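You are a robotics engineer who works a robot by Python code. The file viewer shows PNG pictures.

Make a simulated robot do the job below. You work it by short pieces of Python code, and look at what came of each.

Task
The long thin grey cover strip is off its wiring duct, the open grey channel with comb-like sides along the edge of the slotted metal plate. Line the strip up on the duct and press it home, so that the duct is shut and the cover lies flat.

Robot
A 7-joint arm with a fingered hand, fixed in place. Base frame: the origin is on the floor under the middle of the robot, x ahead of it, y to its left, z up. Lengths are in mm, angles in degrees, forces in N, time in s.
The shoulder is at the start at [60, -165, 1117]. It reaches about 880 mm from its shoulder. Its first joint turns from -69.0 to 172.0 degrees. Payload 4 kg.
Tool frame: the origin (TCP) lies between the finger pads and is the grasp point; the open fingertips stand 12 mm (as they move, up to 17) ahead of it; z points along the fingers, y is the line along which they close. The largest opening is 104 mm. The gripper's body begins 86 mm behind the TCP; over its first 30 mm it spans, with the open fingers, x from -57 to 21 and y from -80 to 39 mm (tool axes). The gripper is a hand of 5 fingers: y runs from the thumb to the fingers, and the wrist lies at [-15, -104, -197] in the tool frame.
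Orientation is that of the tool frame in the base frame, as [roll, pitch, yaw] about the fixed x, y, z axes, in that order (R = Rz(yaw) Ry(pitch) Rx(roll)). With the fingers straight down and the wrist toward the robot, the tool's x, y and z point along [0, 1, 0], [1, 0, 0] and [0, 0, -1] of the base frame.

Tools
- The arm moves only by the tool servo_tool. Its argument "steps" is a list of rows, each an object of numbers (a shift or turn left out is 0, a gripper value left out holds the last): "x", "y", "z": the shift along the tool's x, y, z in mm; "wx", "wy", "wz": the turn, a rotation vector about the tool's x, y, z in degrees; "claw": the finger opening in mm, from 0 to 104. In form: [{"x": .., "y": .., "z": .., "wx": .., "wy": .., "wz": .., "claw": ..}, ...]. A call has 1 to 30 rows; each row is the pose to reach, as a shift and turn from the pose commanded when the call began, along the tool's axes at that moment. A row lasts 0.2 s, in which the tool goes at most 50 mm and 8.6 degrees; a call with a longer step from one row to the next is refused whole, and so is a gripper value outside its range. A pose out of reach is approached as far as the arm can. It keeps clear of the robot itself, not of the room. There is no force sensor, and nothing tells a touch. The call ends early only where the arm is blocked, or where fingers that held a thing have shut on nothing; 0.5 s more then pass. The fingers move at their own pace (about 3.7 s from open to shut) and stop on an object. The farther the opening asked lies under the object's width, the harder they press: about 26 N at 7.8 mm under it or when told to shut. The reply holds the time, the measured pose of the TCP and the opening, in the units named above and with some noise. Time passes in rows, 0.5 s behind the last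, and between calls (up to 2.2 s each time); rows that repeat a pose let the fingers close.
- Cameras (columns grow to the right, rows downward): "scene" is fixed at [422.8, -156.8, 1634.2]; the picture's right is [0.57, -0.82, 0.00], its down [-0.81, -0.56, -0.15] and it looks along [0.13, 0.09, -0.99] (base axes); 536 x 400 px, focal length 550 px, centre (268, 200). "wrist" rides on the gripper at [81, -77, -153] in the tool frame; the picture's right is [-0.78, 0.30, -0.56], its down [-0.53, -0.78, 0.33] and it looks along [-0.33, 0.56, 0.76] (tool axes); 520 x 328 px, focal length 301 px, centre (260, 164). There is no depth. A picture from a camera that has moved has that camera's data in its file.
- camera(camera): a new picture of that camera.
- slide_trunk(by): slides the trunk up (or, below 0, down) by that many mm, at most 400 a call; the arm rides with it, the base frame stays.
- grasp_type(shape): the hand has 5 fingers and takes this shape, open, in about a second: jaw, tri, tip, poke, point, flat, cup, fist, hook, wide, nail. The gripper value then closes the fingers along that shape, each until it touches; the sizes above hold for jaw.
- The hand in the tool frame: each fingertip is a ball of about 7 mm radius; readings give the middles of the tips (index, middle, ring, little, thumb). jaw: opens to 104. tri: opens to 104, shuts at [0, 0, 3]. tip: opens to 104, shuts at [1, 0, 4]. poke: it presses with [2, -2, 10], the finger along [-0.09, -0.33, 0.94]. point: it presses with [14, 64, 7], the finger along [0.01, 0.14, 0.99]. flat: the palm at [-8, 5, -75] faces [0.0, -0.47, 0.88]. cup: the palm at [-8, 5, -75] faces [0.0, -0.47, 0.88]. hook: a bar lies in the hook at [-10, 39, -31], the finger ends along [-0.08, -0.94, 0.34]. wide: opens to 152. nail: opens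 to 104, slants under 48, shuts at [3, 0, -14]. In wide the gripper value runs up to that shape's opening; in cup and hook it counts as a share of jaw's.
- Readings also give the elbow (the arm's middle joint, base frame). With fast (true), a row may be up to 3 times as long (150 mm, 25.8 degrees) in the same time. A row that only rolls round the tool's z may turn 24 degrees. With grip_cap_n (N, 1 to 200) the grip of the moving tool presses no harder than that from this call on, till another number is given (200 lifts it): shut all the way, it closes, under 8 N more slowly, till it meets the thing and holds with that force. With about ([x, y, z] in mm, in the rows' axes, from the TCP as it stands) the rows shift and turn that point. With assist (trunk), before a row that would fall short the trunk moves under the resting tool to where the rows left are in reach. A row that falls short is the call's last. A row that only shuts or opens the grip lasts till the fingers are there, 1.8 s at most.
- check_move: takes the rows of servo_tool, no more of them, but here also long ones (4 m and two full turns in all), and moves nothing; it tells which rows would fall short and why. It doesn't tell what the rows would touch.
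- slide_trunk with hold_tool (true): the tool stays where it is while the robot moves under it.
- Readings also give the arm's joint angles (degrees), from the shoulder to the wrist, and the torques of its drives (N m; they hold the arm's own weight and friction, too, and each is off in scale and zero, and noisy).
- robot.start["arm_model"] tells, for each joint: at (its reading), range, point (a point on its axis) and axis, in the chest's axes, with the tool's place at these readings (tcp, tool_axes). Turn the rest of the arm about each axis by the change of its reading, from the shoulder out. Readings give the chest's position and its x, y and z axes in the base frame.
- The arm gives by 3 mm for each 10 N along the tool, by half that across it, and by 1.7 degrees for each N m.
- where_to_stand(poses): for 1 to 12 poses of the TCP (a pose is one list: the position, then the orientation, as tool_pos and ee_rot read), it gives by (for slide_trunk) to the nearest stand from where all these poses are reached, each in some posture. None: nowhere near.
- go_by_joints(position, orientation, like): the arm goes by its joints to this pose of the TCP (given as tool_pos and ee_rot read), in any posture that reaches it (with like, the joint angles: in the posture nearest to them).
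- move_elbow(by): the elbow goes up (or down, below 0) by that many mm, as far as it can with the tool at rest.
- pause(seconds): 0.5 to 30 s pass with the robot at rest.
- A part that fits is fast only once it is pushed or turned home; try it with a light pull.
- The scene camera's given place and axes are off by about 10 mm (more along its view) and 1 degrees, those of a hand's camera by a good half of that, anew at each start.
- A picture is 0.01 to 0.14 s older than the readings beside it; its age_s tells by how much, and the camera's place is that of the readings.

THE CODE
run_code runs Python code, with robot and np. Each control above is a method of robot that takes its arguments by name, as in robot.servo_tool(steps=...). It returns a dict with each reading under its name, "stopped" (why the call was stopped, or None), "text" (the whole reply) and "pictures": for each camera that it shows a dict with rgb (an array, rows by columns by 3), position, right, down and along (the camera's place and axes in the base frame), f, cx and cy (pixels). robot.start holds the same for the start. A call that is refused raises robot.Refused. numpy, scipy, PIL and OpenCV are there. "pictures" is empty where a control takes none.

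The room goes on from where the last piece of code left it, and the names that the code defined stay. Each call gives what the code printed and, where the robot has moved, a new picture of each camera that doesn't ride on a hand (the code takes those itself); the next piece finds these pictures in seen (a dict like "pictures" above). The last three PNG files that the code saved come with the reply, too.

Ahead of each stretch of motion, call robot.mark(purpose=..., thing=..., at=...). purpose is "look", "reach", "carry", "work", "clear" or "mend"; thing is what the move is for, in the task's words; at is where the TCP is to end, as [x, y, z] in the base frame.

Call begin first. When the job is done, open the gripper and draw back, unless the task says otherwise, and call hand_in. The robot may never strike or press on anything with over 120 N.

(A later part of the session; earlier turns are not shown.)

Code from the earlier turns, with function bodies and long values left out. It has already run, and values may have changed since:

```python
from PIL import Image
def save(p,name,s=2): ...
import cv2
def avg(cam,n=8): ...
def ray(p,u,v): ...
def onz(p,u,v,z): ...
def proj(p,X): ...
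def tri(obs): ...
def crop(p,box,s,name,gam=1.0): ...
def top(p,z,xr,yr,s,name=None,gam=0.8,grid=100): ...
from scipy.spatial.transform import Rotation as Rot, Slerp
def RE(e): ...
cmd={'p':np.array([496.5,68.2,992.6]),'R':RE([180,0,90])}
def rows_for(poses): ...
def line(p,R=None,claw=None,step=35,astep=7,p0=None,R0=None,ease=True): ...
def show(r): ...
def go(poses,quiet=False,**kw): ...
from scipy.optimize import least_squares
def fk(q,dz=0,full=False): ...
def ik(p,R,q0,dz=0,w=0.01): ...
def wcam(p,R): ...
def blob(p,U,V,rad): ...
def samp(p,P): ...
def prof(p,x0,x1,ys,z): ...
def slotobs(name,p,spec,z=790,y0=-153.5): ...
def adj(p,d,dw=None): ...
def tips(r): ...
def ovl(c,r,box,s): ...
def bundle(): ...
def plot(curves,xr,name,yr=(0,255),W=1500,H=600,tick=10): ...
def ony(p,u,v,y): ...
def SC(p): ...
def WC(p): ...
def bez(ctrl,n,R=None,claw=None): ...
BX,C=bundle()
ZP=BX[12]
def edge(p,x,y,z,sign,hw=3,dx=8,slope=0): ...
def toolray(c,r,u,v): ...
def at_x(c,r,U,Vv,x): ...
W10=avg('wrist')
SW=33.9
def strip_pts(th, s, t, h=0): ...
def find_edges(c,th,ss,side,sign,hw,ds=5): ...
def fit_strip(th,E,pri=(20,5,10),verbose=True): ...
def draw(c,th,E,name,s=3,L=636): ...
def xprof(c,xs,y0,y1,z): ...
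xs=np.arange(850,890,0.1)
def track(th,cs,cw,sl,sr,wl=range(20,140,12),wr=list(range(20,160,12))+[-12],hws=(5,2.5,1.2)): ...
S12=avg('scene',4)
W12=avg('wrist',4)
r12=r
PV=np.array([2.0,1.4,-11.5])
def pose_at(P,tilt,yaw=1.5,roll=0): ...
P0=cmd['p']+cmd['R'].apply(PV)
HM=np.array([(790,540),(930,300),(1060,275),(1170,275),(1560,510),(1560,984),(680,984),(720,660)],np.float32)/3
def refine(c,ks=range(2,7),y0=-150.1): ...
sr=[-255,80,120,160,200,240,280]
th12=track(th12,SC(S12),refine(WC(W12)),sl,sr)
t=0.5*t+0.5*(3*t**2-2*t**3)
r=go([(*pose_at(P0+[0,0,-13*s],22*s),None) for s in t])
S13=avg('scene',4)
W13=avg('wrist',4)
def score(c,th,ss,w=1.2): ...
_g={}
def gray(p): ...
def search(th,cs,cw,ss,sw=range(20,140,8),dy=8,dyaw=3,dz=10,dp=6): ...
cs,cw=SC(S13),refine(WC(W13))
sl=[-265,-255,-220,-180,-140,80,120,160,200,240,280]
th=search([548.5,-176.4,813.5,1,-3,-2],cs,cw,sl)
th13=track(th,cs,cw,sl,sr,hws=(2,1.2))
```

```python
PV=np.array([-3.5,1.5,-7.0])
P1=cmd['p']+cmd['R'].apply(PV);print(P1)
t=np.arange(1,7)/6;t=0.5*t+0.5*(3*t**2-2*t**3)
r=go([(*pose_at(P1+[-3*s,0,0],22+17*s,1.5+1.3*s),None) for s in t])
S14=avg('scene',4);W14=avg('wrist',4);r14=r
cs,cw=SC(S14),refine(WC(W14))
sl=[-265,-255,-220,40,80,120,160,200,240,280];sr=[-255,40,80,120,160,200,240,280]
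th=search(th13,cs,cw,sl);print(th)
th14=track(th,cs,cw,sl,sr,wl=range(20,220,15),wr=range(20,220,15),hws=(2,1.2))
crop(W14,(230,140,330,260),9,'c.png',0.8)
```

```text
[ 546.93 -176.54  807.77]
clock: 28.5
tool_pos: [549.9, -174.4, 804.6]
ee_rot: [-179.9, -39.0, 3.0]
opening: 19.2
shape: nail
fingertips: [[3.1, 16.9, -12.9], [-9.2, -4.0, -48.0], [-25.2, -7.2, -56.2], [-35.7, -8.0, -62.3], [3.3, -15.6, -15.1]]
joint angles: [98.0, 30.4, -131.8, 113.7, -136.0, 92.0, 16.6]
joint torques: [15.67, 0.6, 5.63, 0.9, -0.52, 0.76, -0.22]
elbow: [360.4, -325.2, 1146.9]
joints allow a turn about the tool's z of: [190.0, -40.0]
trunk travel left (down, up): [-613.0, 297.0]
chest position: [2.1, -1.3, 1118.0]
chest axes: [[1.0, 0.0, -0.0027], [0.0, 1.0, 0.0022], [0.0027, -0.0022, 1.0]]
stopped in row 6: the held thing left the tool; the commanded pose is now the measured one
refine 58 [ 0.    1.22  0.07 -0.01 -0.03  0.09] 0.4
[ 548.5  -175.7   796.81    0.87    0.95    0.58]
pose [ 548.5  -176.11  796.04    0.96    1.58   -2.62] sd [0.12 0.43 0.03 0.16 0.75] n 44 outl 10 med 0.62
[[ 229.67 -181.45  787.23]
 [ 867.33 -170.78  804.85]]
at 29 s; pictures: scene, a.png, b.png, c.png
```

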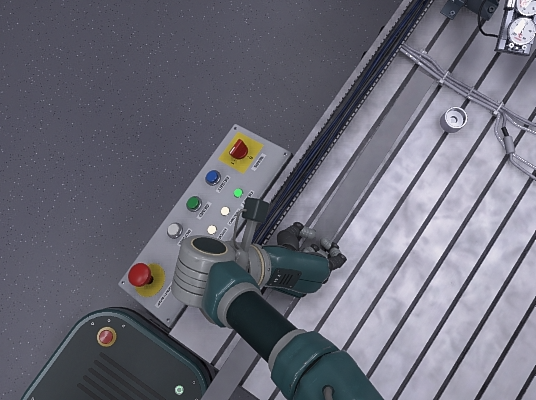

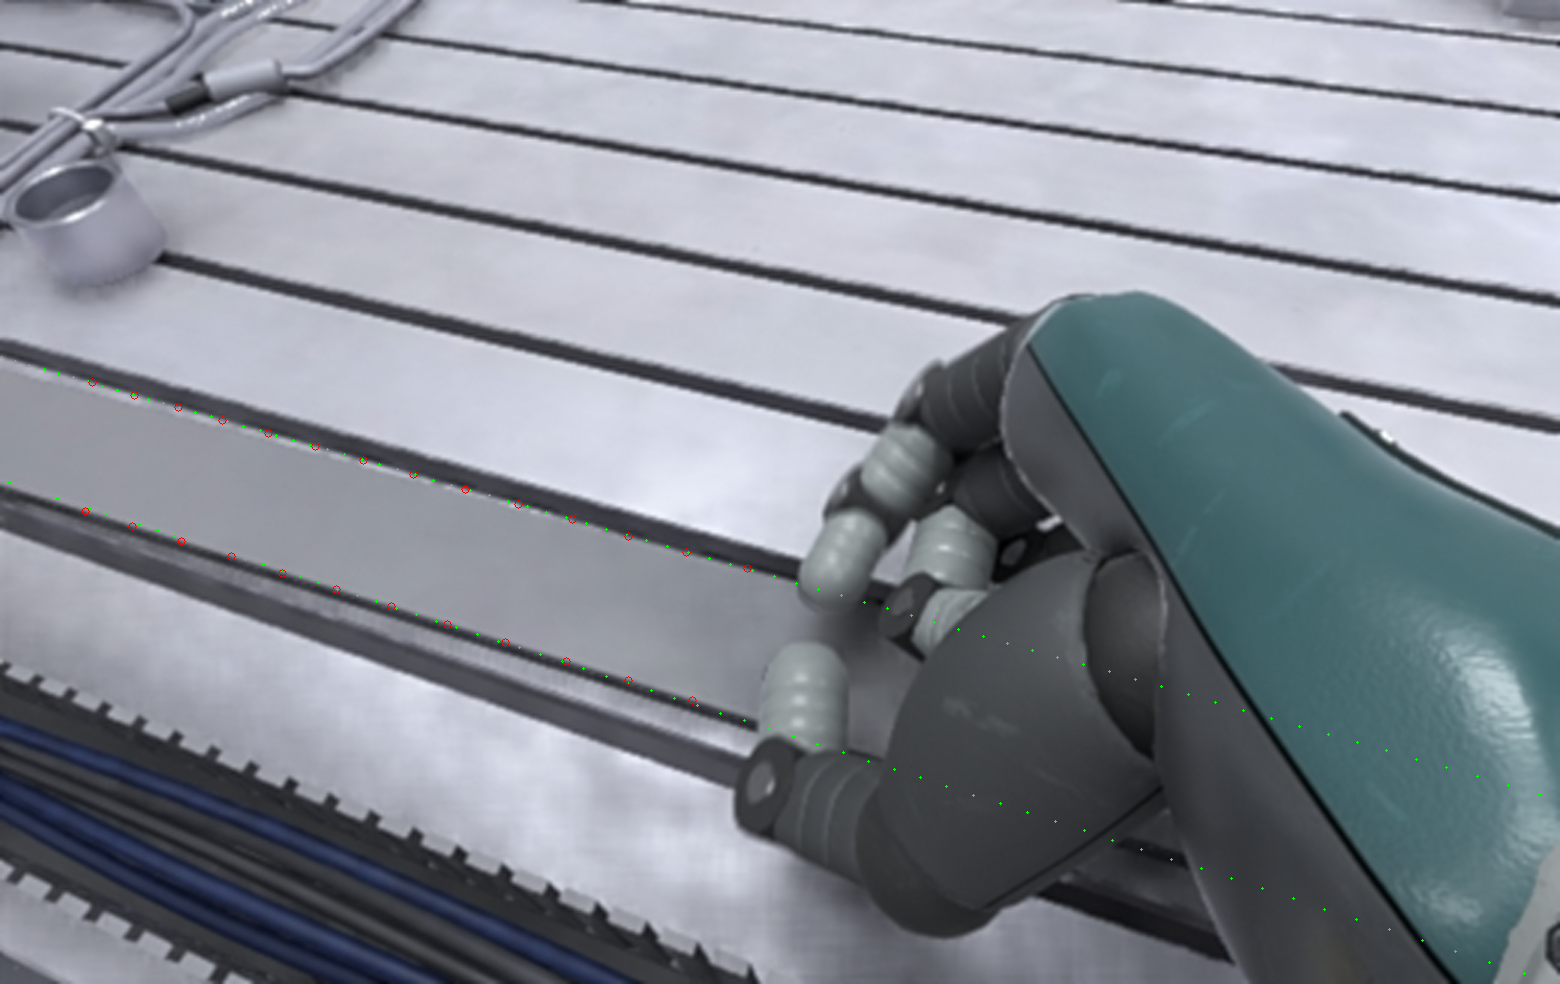

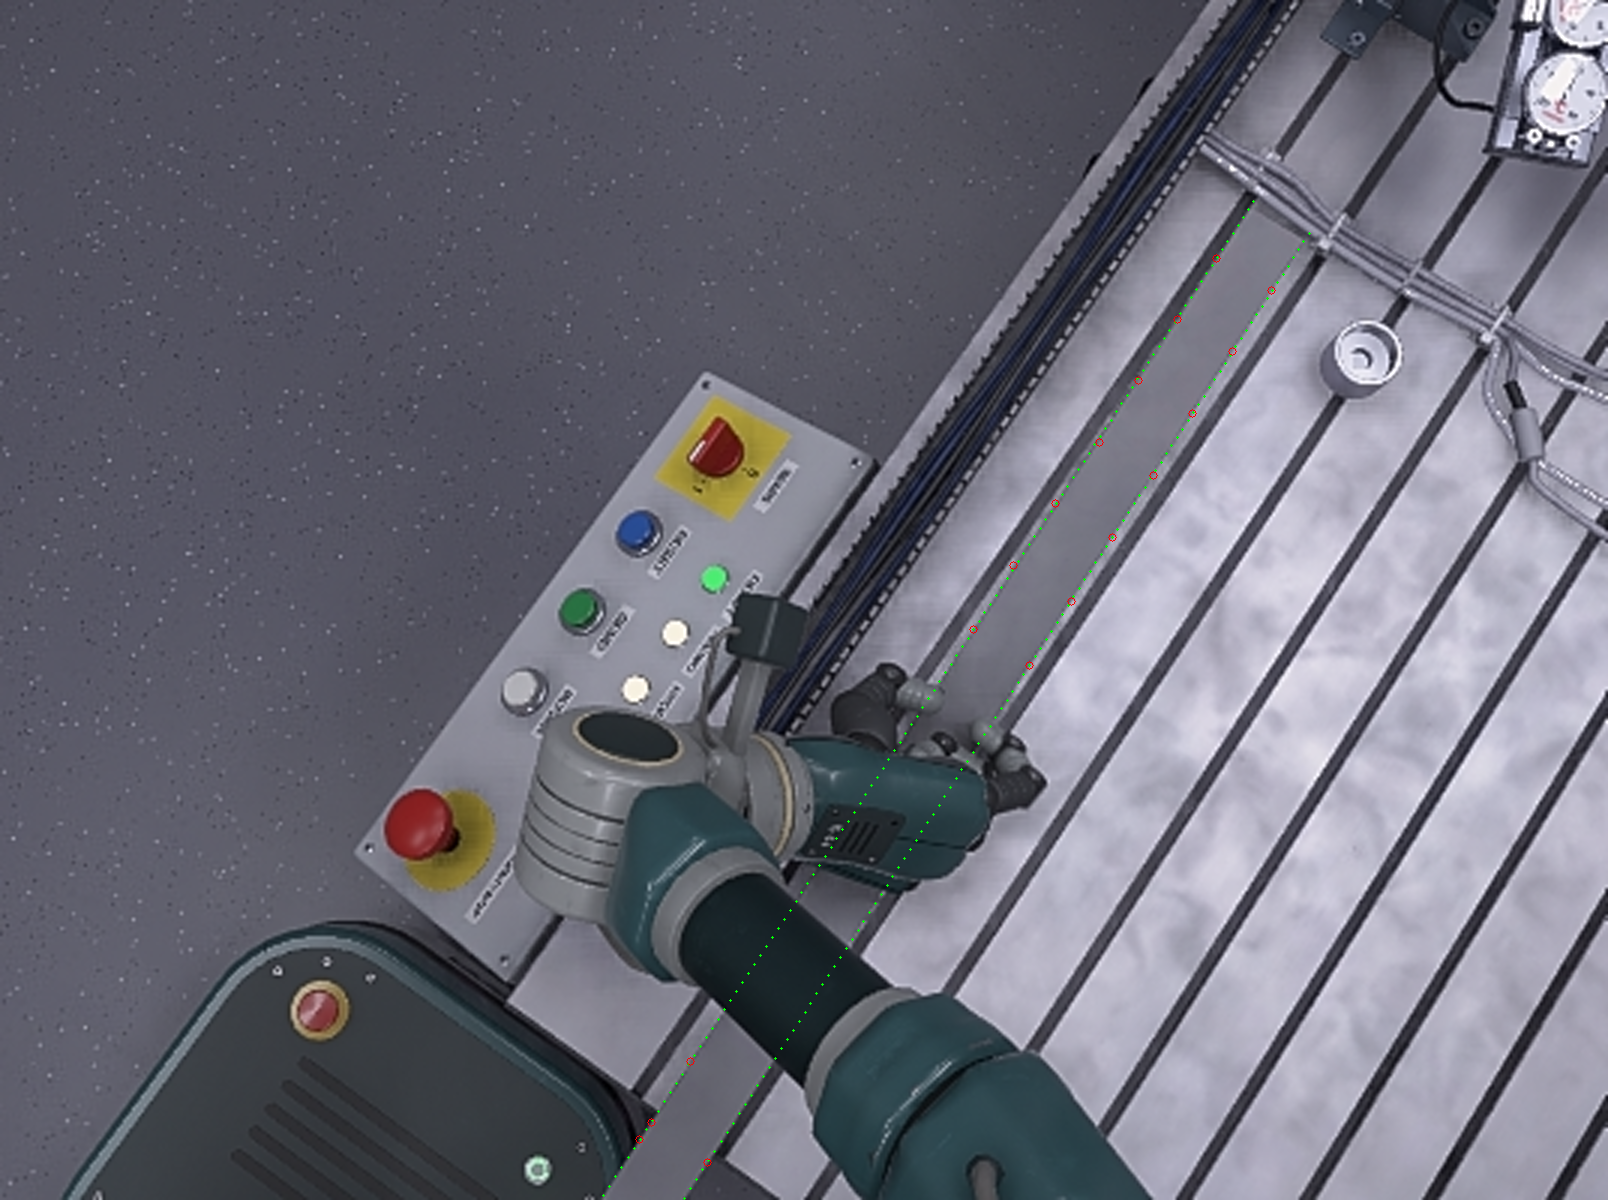

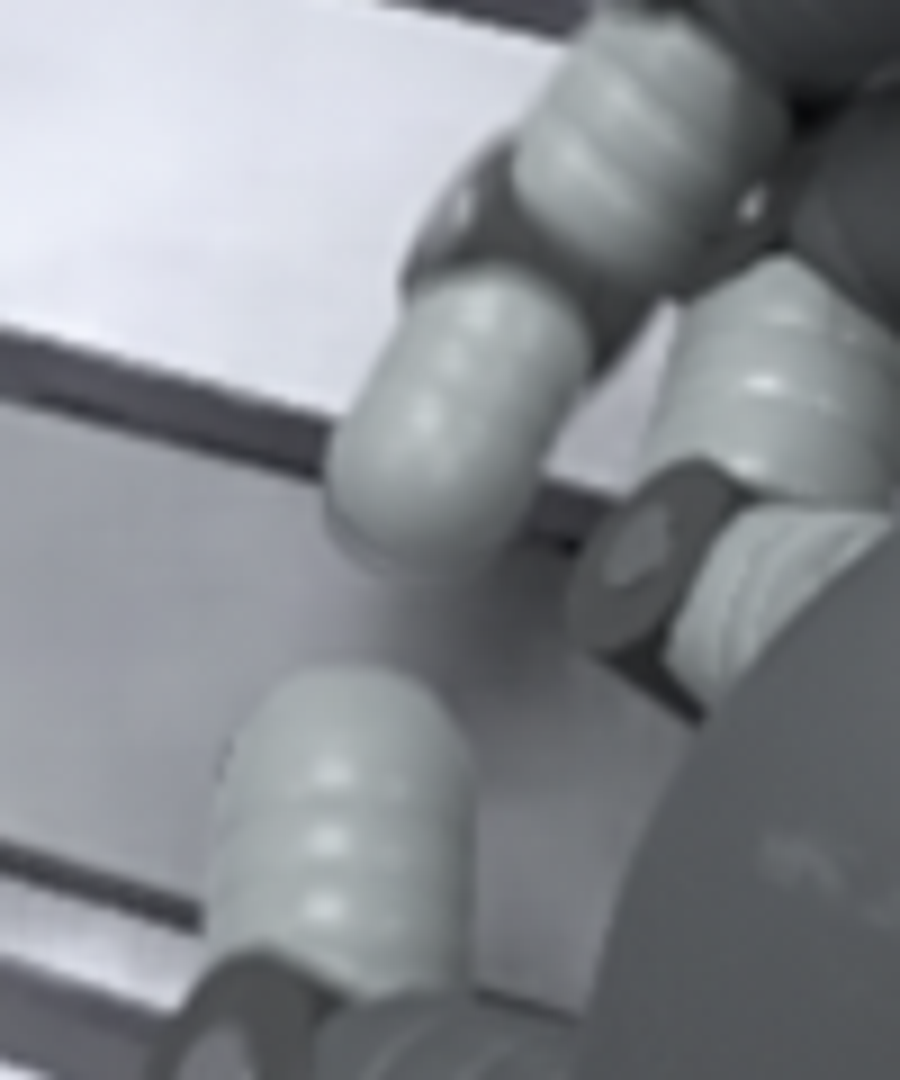

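```python
cmd['p']=np.array(r14['tool_pos']);cmd['R']=RE([180,-39,2.9])
cs=SC(avg('scene'))
xe=xs[np.argmin(np.gradient(xprof(cs,xs,-178,-164,ZP+7.5))[:230])];print('far end',xe)
xc=xe-319.3
RN=RE([180,0,1.1]);tgt=np.array([xc+4,-176.3,794.5]);print(tgt)
robot.mark(purpose='mend',thing='cover strip',at=[float(tgt[0]),-176.3,781])
r=go(bez([cmd['p']+[0,0,5],tgt+[0,0,14],tgt],8,R=RN,claw=41))
S15=avg('scene',4);W15=avg('wrist',4);r15=r
cs,cw=SC(S15),refine(WC(W15))
sl=[-265,-255,-220,-190,-160,-130,80,120,160,200,240,280];sr=[-255,80,120,160,200,240,280]
th15=track(np.array([xc,-176.1,796.7,0.96,0,0]),cs,cw,sl,sr,hws=(2,1.2))
print(tips(r),cw['position']-RE(r['ee_rot']).apply([81.3,-79.6,-151.8]))
```

```text
far end 866.6000000000038
[ 551.3 -176.3  794.5]
cmd [ 551.3 -176.3  794.5]
stopped None
clock 31.2
tool_pos [550.9, -176.9, 796.0]
ee_rot [-179.4, 0.1, 1.1]
opening 40.8
fingertips [[1.0, 28.2, -13.9], [-9.2, -4.0, -48.0], [-25.7, -7.1, -55.2], [-35.7, -8.0, -62.3], [0.7, -28.7, -15.0]]
joint angles [96.9, 27.2, -121.5, 90.0, -101.5, 93.9, -27.7]
joint torques [18.06, 0.32, 6.12, -0.88, -0.34, 0.72, -0.2]
elbow [367.5, -304.2, 1141.7]
chest position [2.8, -2.4, 1117.2]
refine 21 [ 0.    0.38  0.84 -0.04 -0.13 -0.02] 0.77
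pose [ 547.3  -176.15  797.47    0.93    0.23    0.56] sd [0.1  0.27 0.03 0.17 0.36] n 42 outl 4 med 0.41
[[ 228.34 -181.34  796.17]
 [ 866.26 -170.96  798.76]]
[[ 552.47 -205.22  809.6 ]
 [ 541.72 -173.58  844.06]
 [ 525.18 -170.87  851.32]
 [ 515.17 -170.24  858.44]
 [ 551.08 -148.35  811.3 ]] [ 551.42 -175.65  795.3 ]
at 31 s; pictures: scene, a.png, b.png
```

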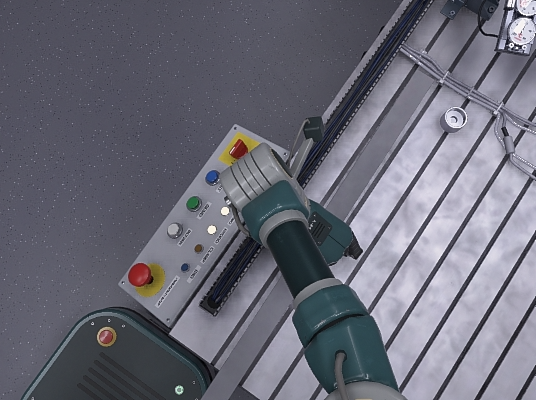

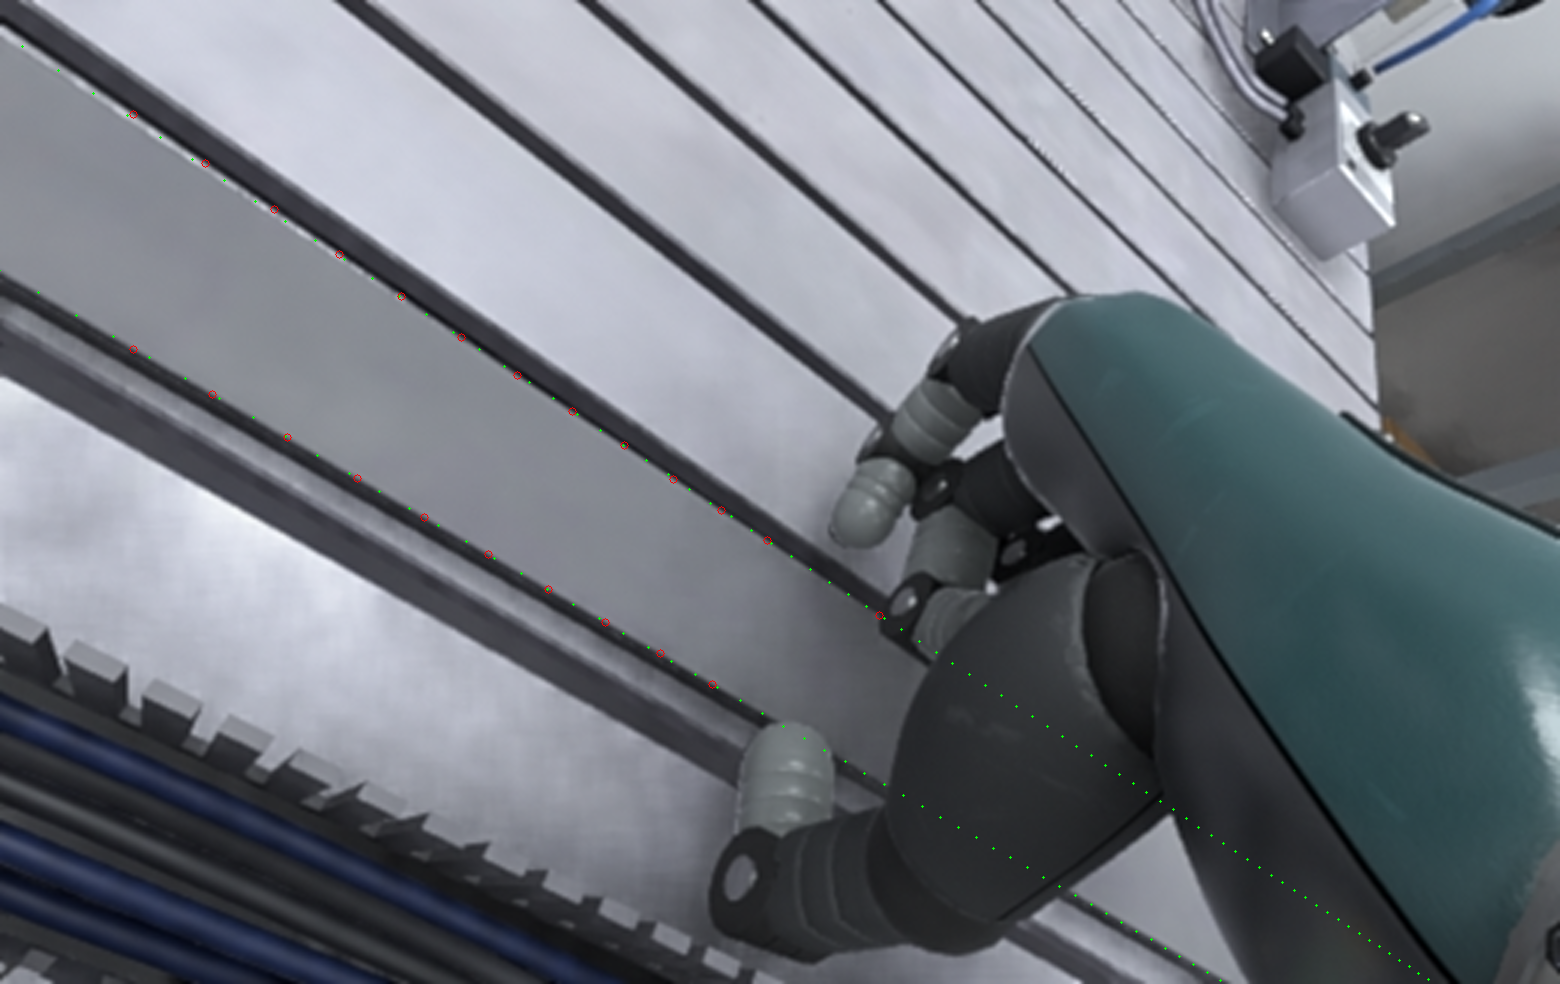

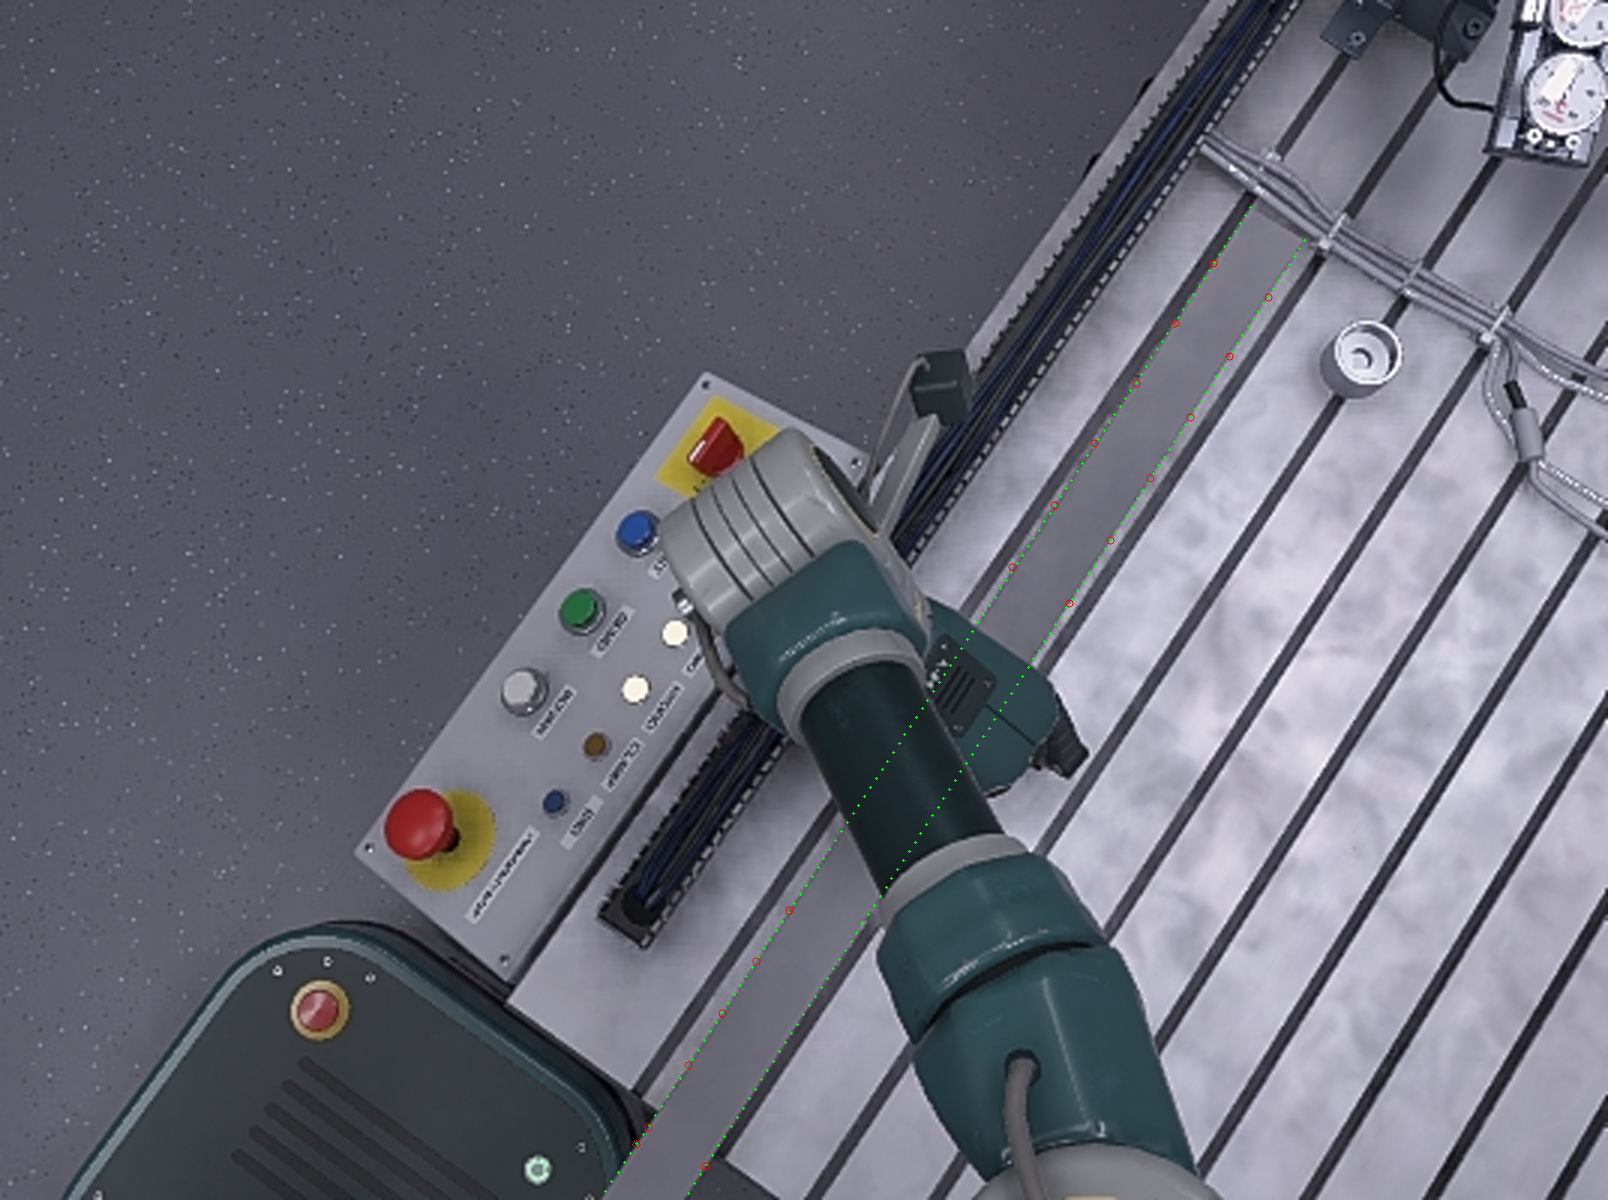

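```python
RN=RE([179.3,0,1.1]);x,y=551.0,-175.5
r=go([([x,y,789],RN,41),([x,y,783],RN,41),([x,y,779.5],RN,41),([x,y,779.2],RN,41)]+[([x,y,779.2],RN,0)]*4,grip_cap_n=8)
S16=avg('scene',4);W16=avg('wrist',4);r16=r
print(tips(r))
def pinch(Ws,name):
    ims=[]
    for W_ in Ws:
        a=np.clip(W_['rgb'],0,255)[150:260,240:310];ims.append(cv2.resize((255*np.clip(a/170,0,1)**0.8).astype(np.uint8),None,fx=8,fy=8,interpolation=cv2.INTER_CUBIC))
    Image.fromarray(np.hstack(ims)).save(name)
pinch([W10,W16],'c.png')
```

```text
cmd [ 551.  -175.5  779.2]
stopped None
clock 33.9
tool_pos [551.1, -176.8, 781.7]
ee_rot [179.3, 0.1, 0.9]
opening 34.2
fingertips [[2.2, 24.6, -15.2], [-9.4, -4.5, -53.7], [-25.3, -6.2, -60.2], [-36.1, -7.6, -66.7], [2.0, -23.2, -16.0]]
joint angles [95.4, 26.0, -122.2, 88.5, -102.5, 93.6, -27.1]
joint torques [15.92, -0.07, 6.35, 0.34, 0.05, -0.45, -0.26]
elbow [376.3, -300.0, 1136.2]
chest position [3.0, -3.0, 1117.0]
[[ 553.71 -201.17  797.2 ]
 [ 541.71 -171.79  835.36]
 [ 525.8  -170.26  841.86]
 [ 514.99 -168.95  848.37]
 [ 552.76 -153.38  797.41]]
at 34 s; pictures: scene, c.png
```

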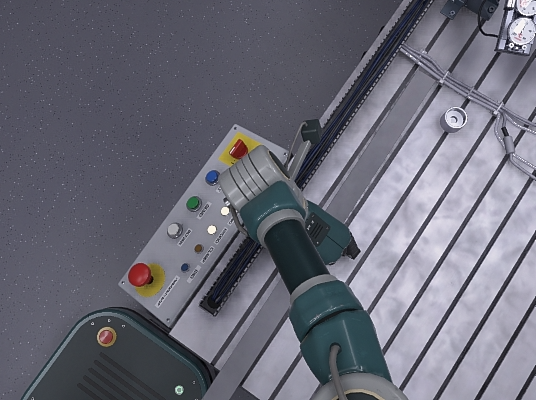

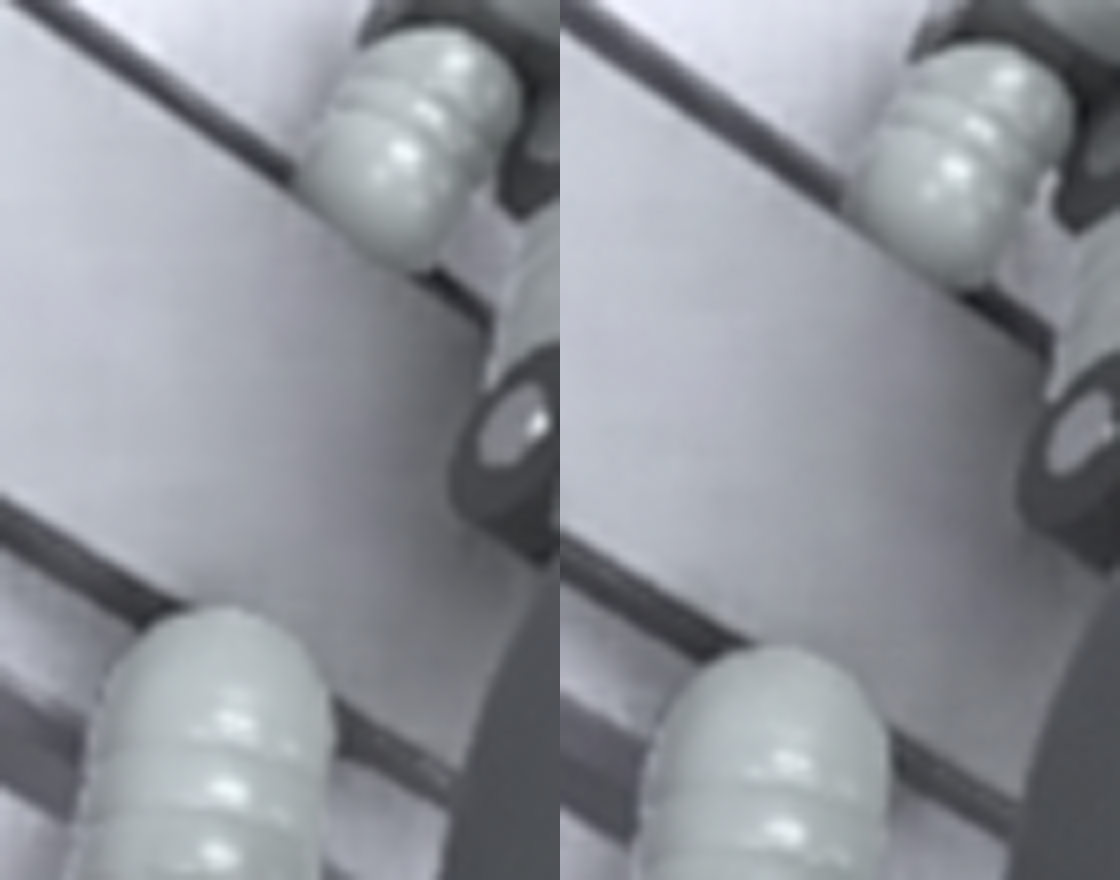

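```python
r=robot.pause(seconds=1.2);show(r);r17=r
W17=avg('wrist',4);pinch([W16,W17],'c.png')
```

```text
stopped None
clock 35.1
tool_pos [551.2, -176.8, 781.7]
ee_rot [179.3, 0.1, 0.9]
opening 33.8
fingertips [[2.2, 24.6, -15.2], [-9.4, -4.5, -53.7], [-25.3, -6.2, -60.2], [-36.1, -7.6, -66.7], [2.0, -23.2, -16.0]]
joint angles [95.4, 26.0, -122.2, 88.5, -102.5, 93.6, -27.1]
joint torques [15.81, -0.29, 6.51, 0.66, 0.06, -0.44, -0.25]
elbow [376.3, -300.0, 1136.2]
chest position [3.0, -3.0, 1117.0]
at 35 s; pictures: scene, c.png
```

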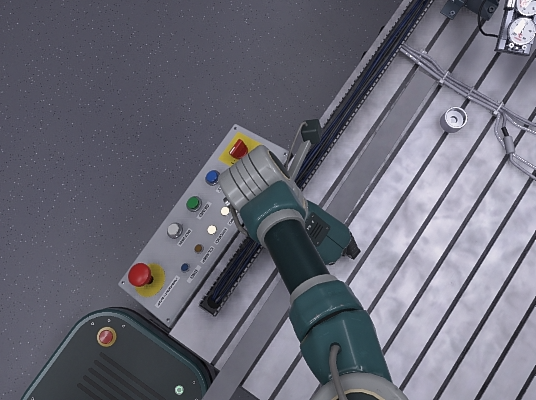

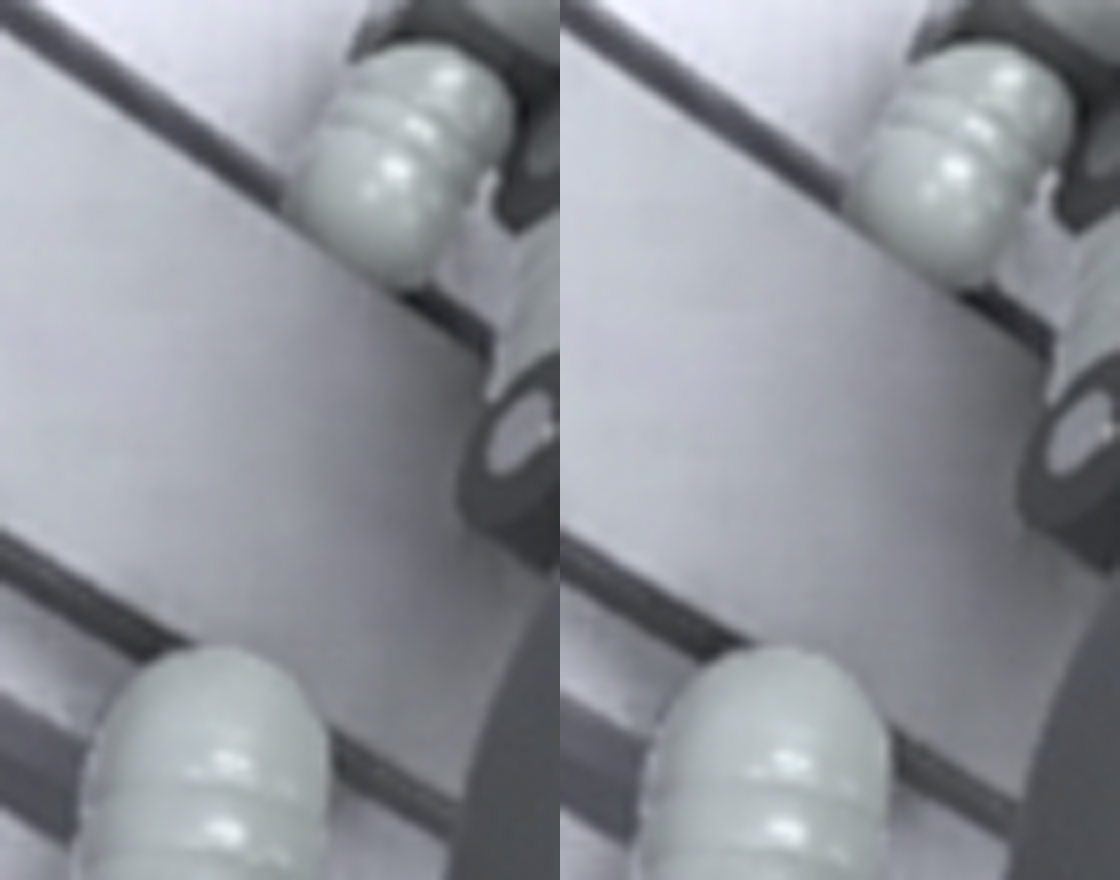

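```python
g=cmd['p'].copy()
r=go([(g+[0,0,h],RN,None) for h in (0.8,1.5,2.0,2.3)]);r18=r
W18=avg('wrist',4);pinch([W17,W18],'c.png')
```

```text
cmd [ 551.  -175.5  781.5]
stopped None
clock 36.0
tool_pos [551.2, -177.0, 781.9]
ee_rot [179.3, 0.2, 1.0]
opening 33.8
fingertips [[2.1, 23.8, -13.8], [-9.4, -4.5, -53.7], [-25.3, -6.2, -60.2], [-36.1, -7.6, -66.7], [1.3, -23.1, -15.6]]
joint angles [95.4, 26.1, -122.2, 88.6, -102.4, 93.6, -27.2]
joint torques [17.41, 0.27, 6.73, 0.21, -0.2, -0.09, -0.19]
elbow [370.2, -297.7, 1136.6]
chest position [3.4, -3.0, 1116.9]
at 36 s; pictures: scene, c.png
```

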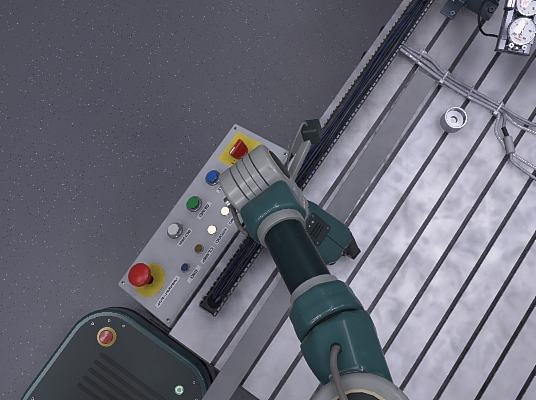

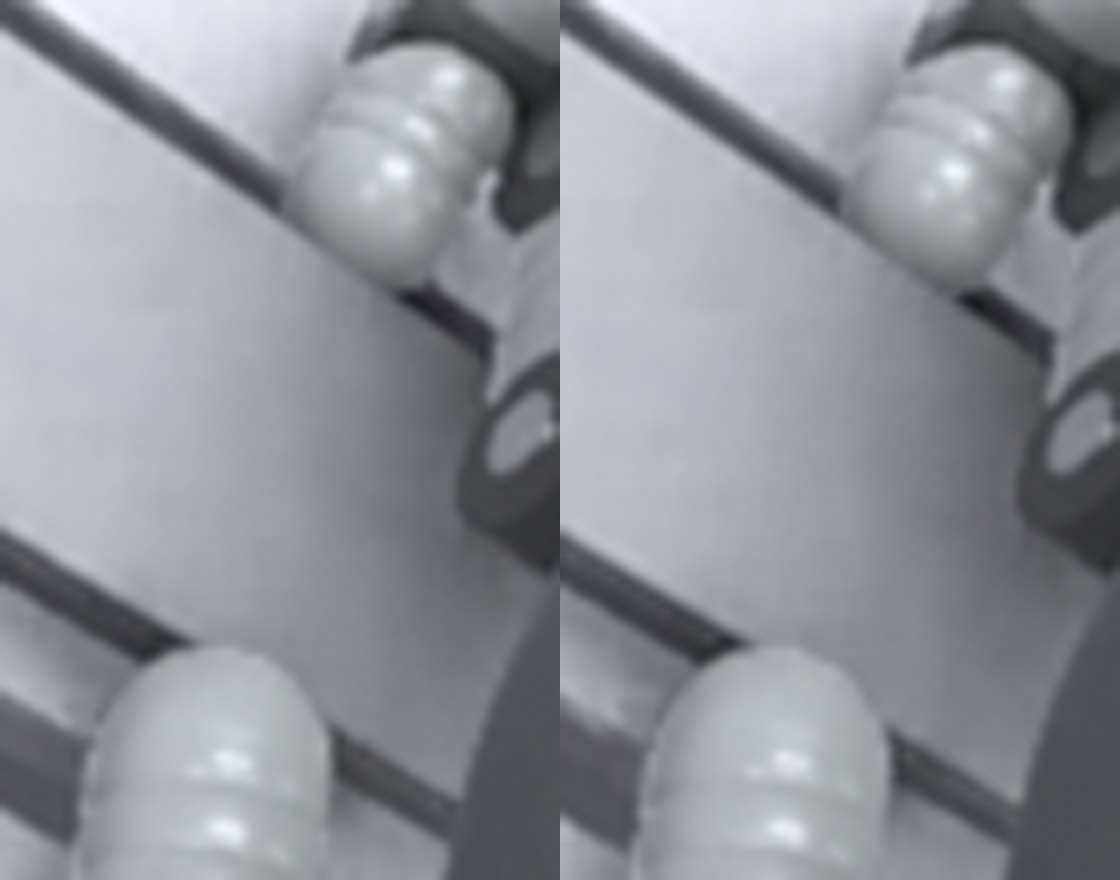

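```python
g=cmd['p'].copy()
r=go([(g+[0,0,h],RN,0) for h in (0.2,0.4,0.6)],grip_cap_n=14);r19=r
W19=avg('wrist',4);pinch([W18,W19],'c.png')
```

```text
cmd [ 551.  -175.5  782.1]
stopped None
clock 37.1
tool_pos [551.2, -173.7, 781.9]
ee_rot [179.5, 0.1, 1.3]
opening 30.9
fingertips [[0.8, 21.7, -14.1], [-9.6, -3.3, -53.1], [-24.8, -5.9, -60.2], [-36.1, -7.3, -65.8], [1.1, -23.4, -16.4]]
joint angles [95.5, 26.0, -122.1, 88.9, -102.3, 93.6, -27.1]
joint torques [18.8, 0.95, 6.28, -0.96, -0.31, 0.72, -0.24]
elbow [371.3, -300.2, 1134.3]
chest position [4.4, -1.3, 1117.1]
at 37 s; pictures: scene, c.png
```

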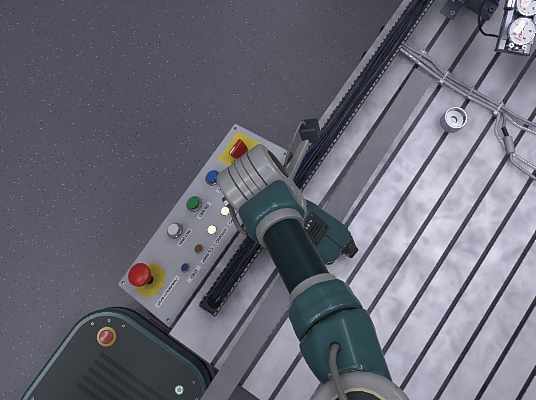

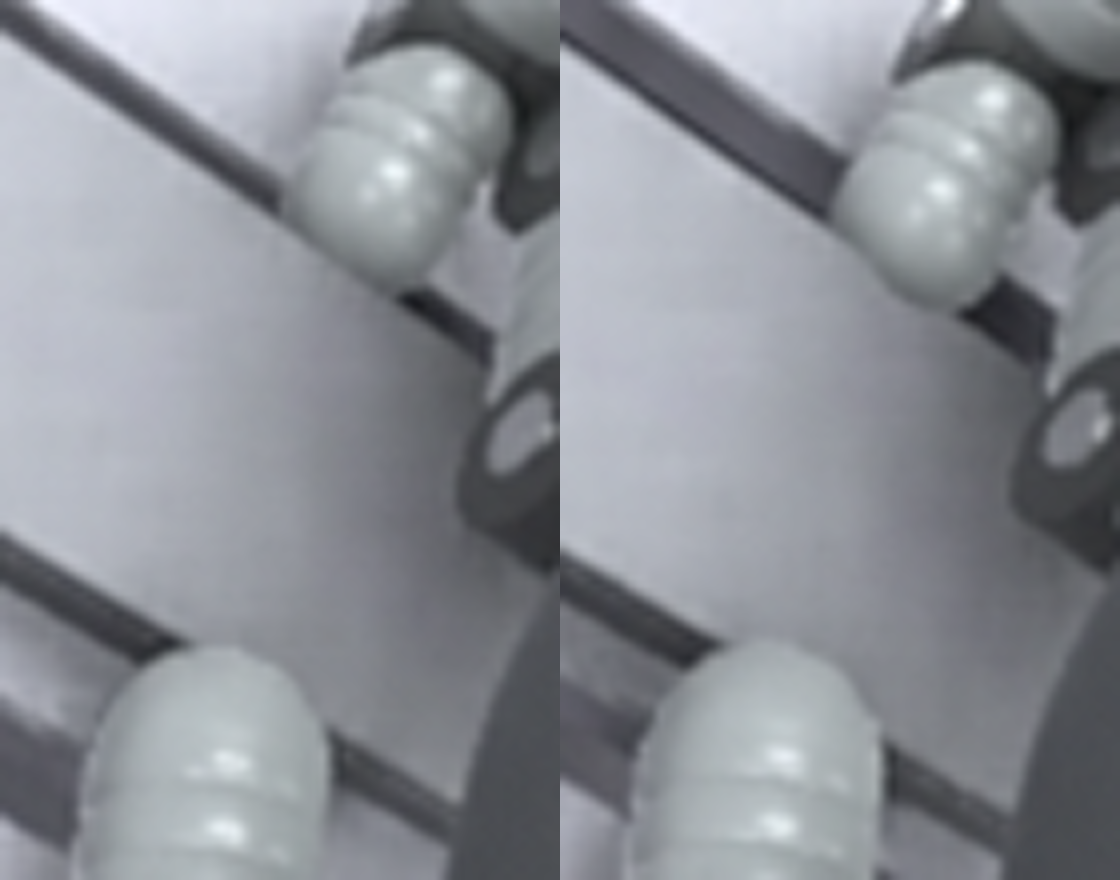

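```python
robot.mark(purpose='carry',thing='cover strip',at=[686,-99,819])
g=cmd['p'].copy()
r=go([(g+[0,0,h],RN,None) for h in (1.5,5,10,14,16)]);r20=r
S20=avg('scene',4);W20=avg('wrist',4)
cs,cw=SC(S20),refine(WC(W20))
th=search([xc,-174,811,1,0,0],cs,cw,sl);print(th)
th20=track(th,cs,cw,sl,sr,hws=(2,1.2))
pinch([W19,W20],'c.png')
```

```text
cmd [ 551.  -175.5  798.1]
stopped None
clock 38.4
tool_pos [552.3, -175.2, 799.1]
ee_rot [179.6, 0.1, 1.2]
opening 28.2
fingertips [[2.5, 21.1, -13.0], [-9.2, -2.8, -58.0], [-25.4, -4.0, -65.4], [-36.7, -6.1, -69.9], [1.6, -22.5, -14.7]]
joint angles [97.2, 26.6, -121.4, 89.8, -101.4, 94.9, -27.7]
joint torques [19.0, 1.57, 6.67, -0.75, -0.33, 0.79, -0.16]
elbow [371.0, -304.4, 1146.9]
chest position [4.5, -1.4, 1117.1]
refine 21 [ 0.    0.37  0.21 -0.03 -0.   -0.02] 0.44
[ 547.3  -175.3   813.      1.45   -0.5     0.  ]
pose [ 547.3  -175.27  812.87    1.49   -0.42    0.76] sd [0.11 0.23 0.03 0.1  0.21] n 41 outl 4 med 0.13
[[ 228.42 -183.58  815.2 ]
 [ 866.18 -166.95  810.54]]
at 38 s; pictures: scene, a.png, b.png, c.png
```

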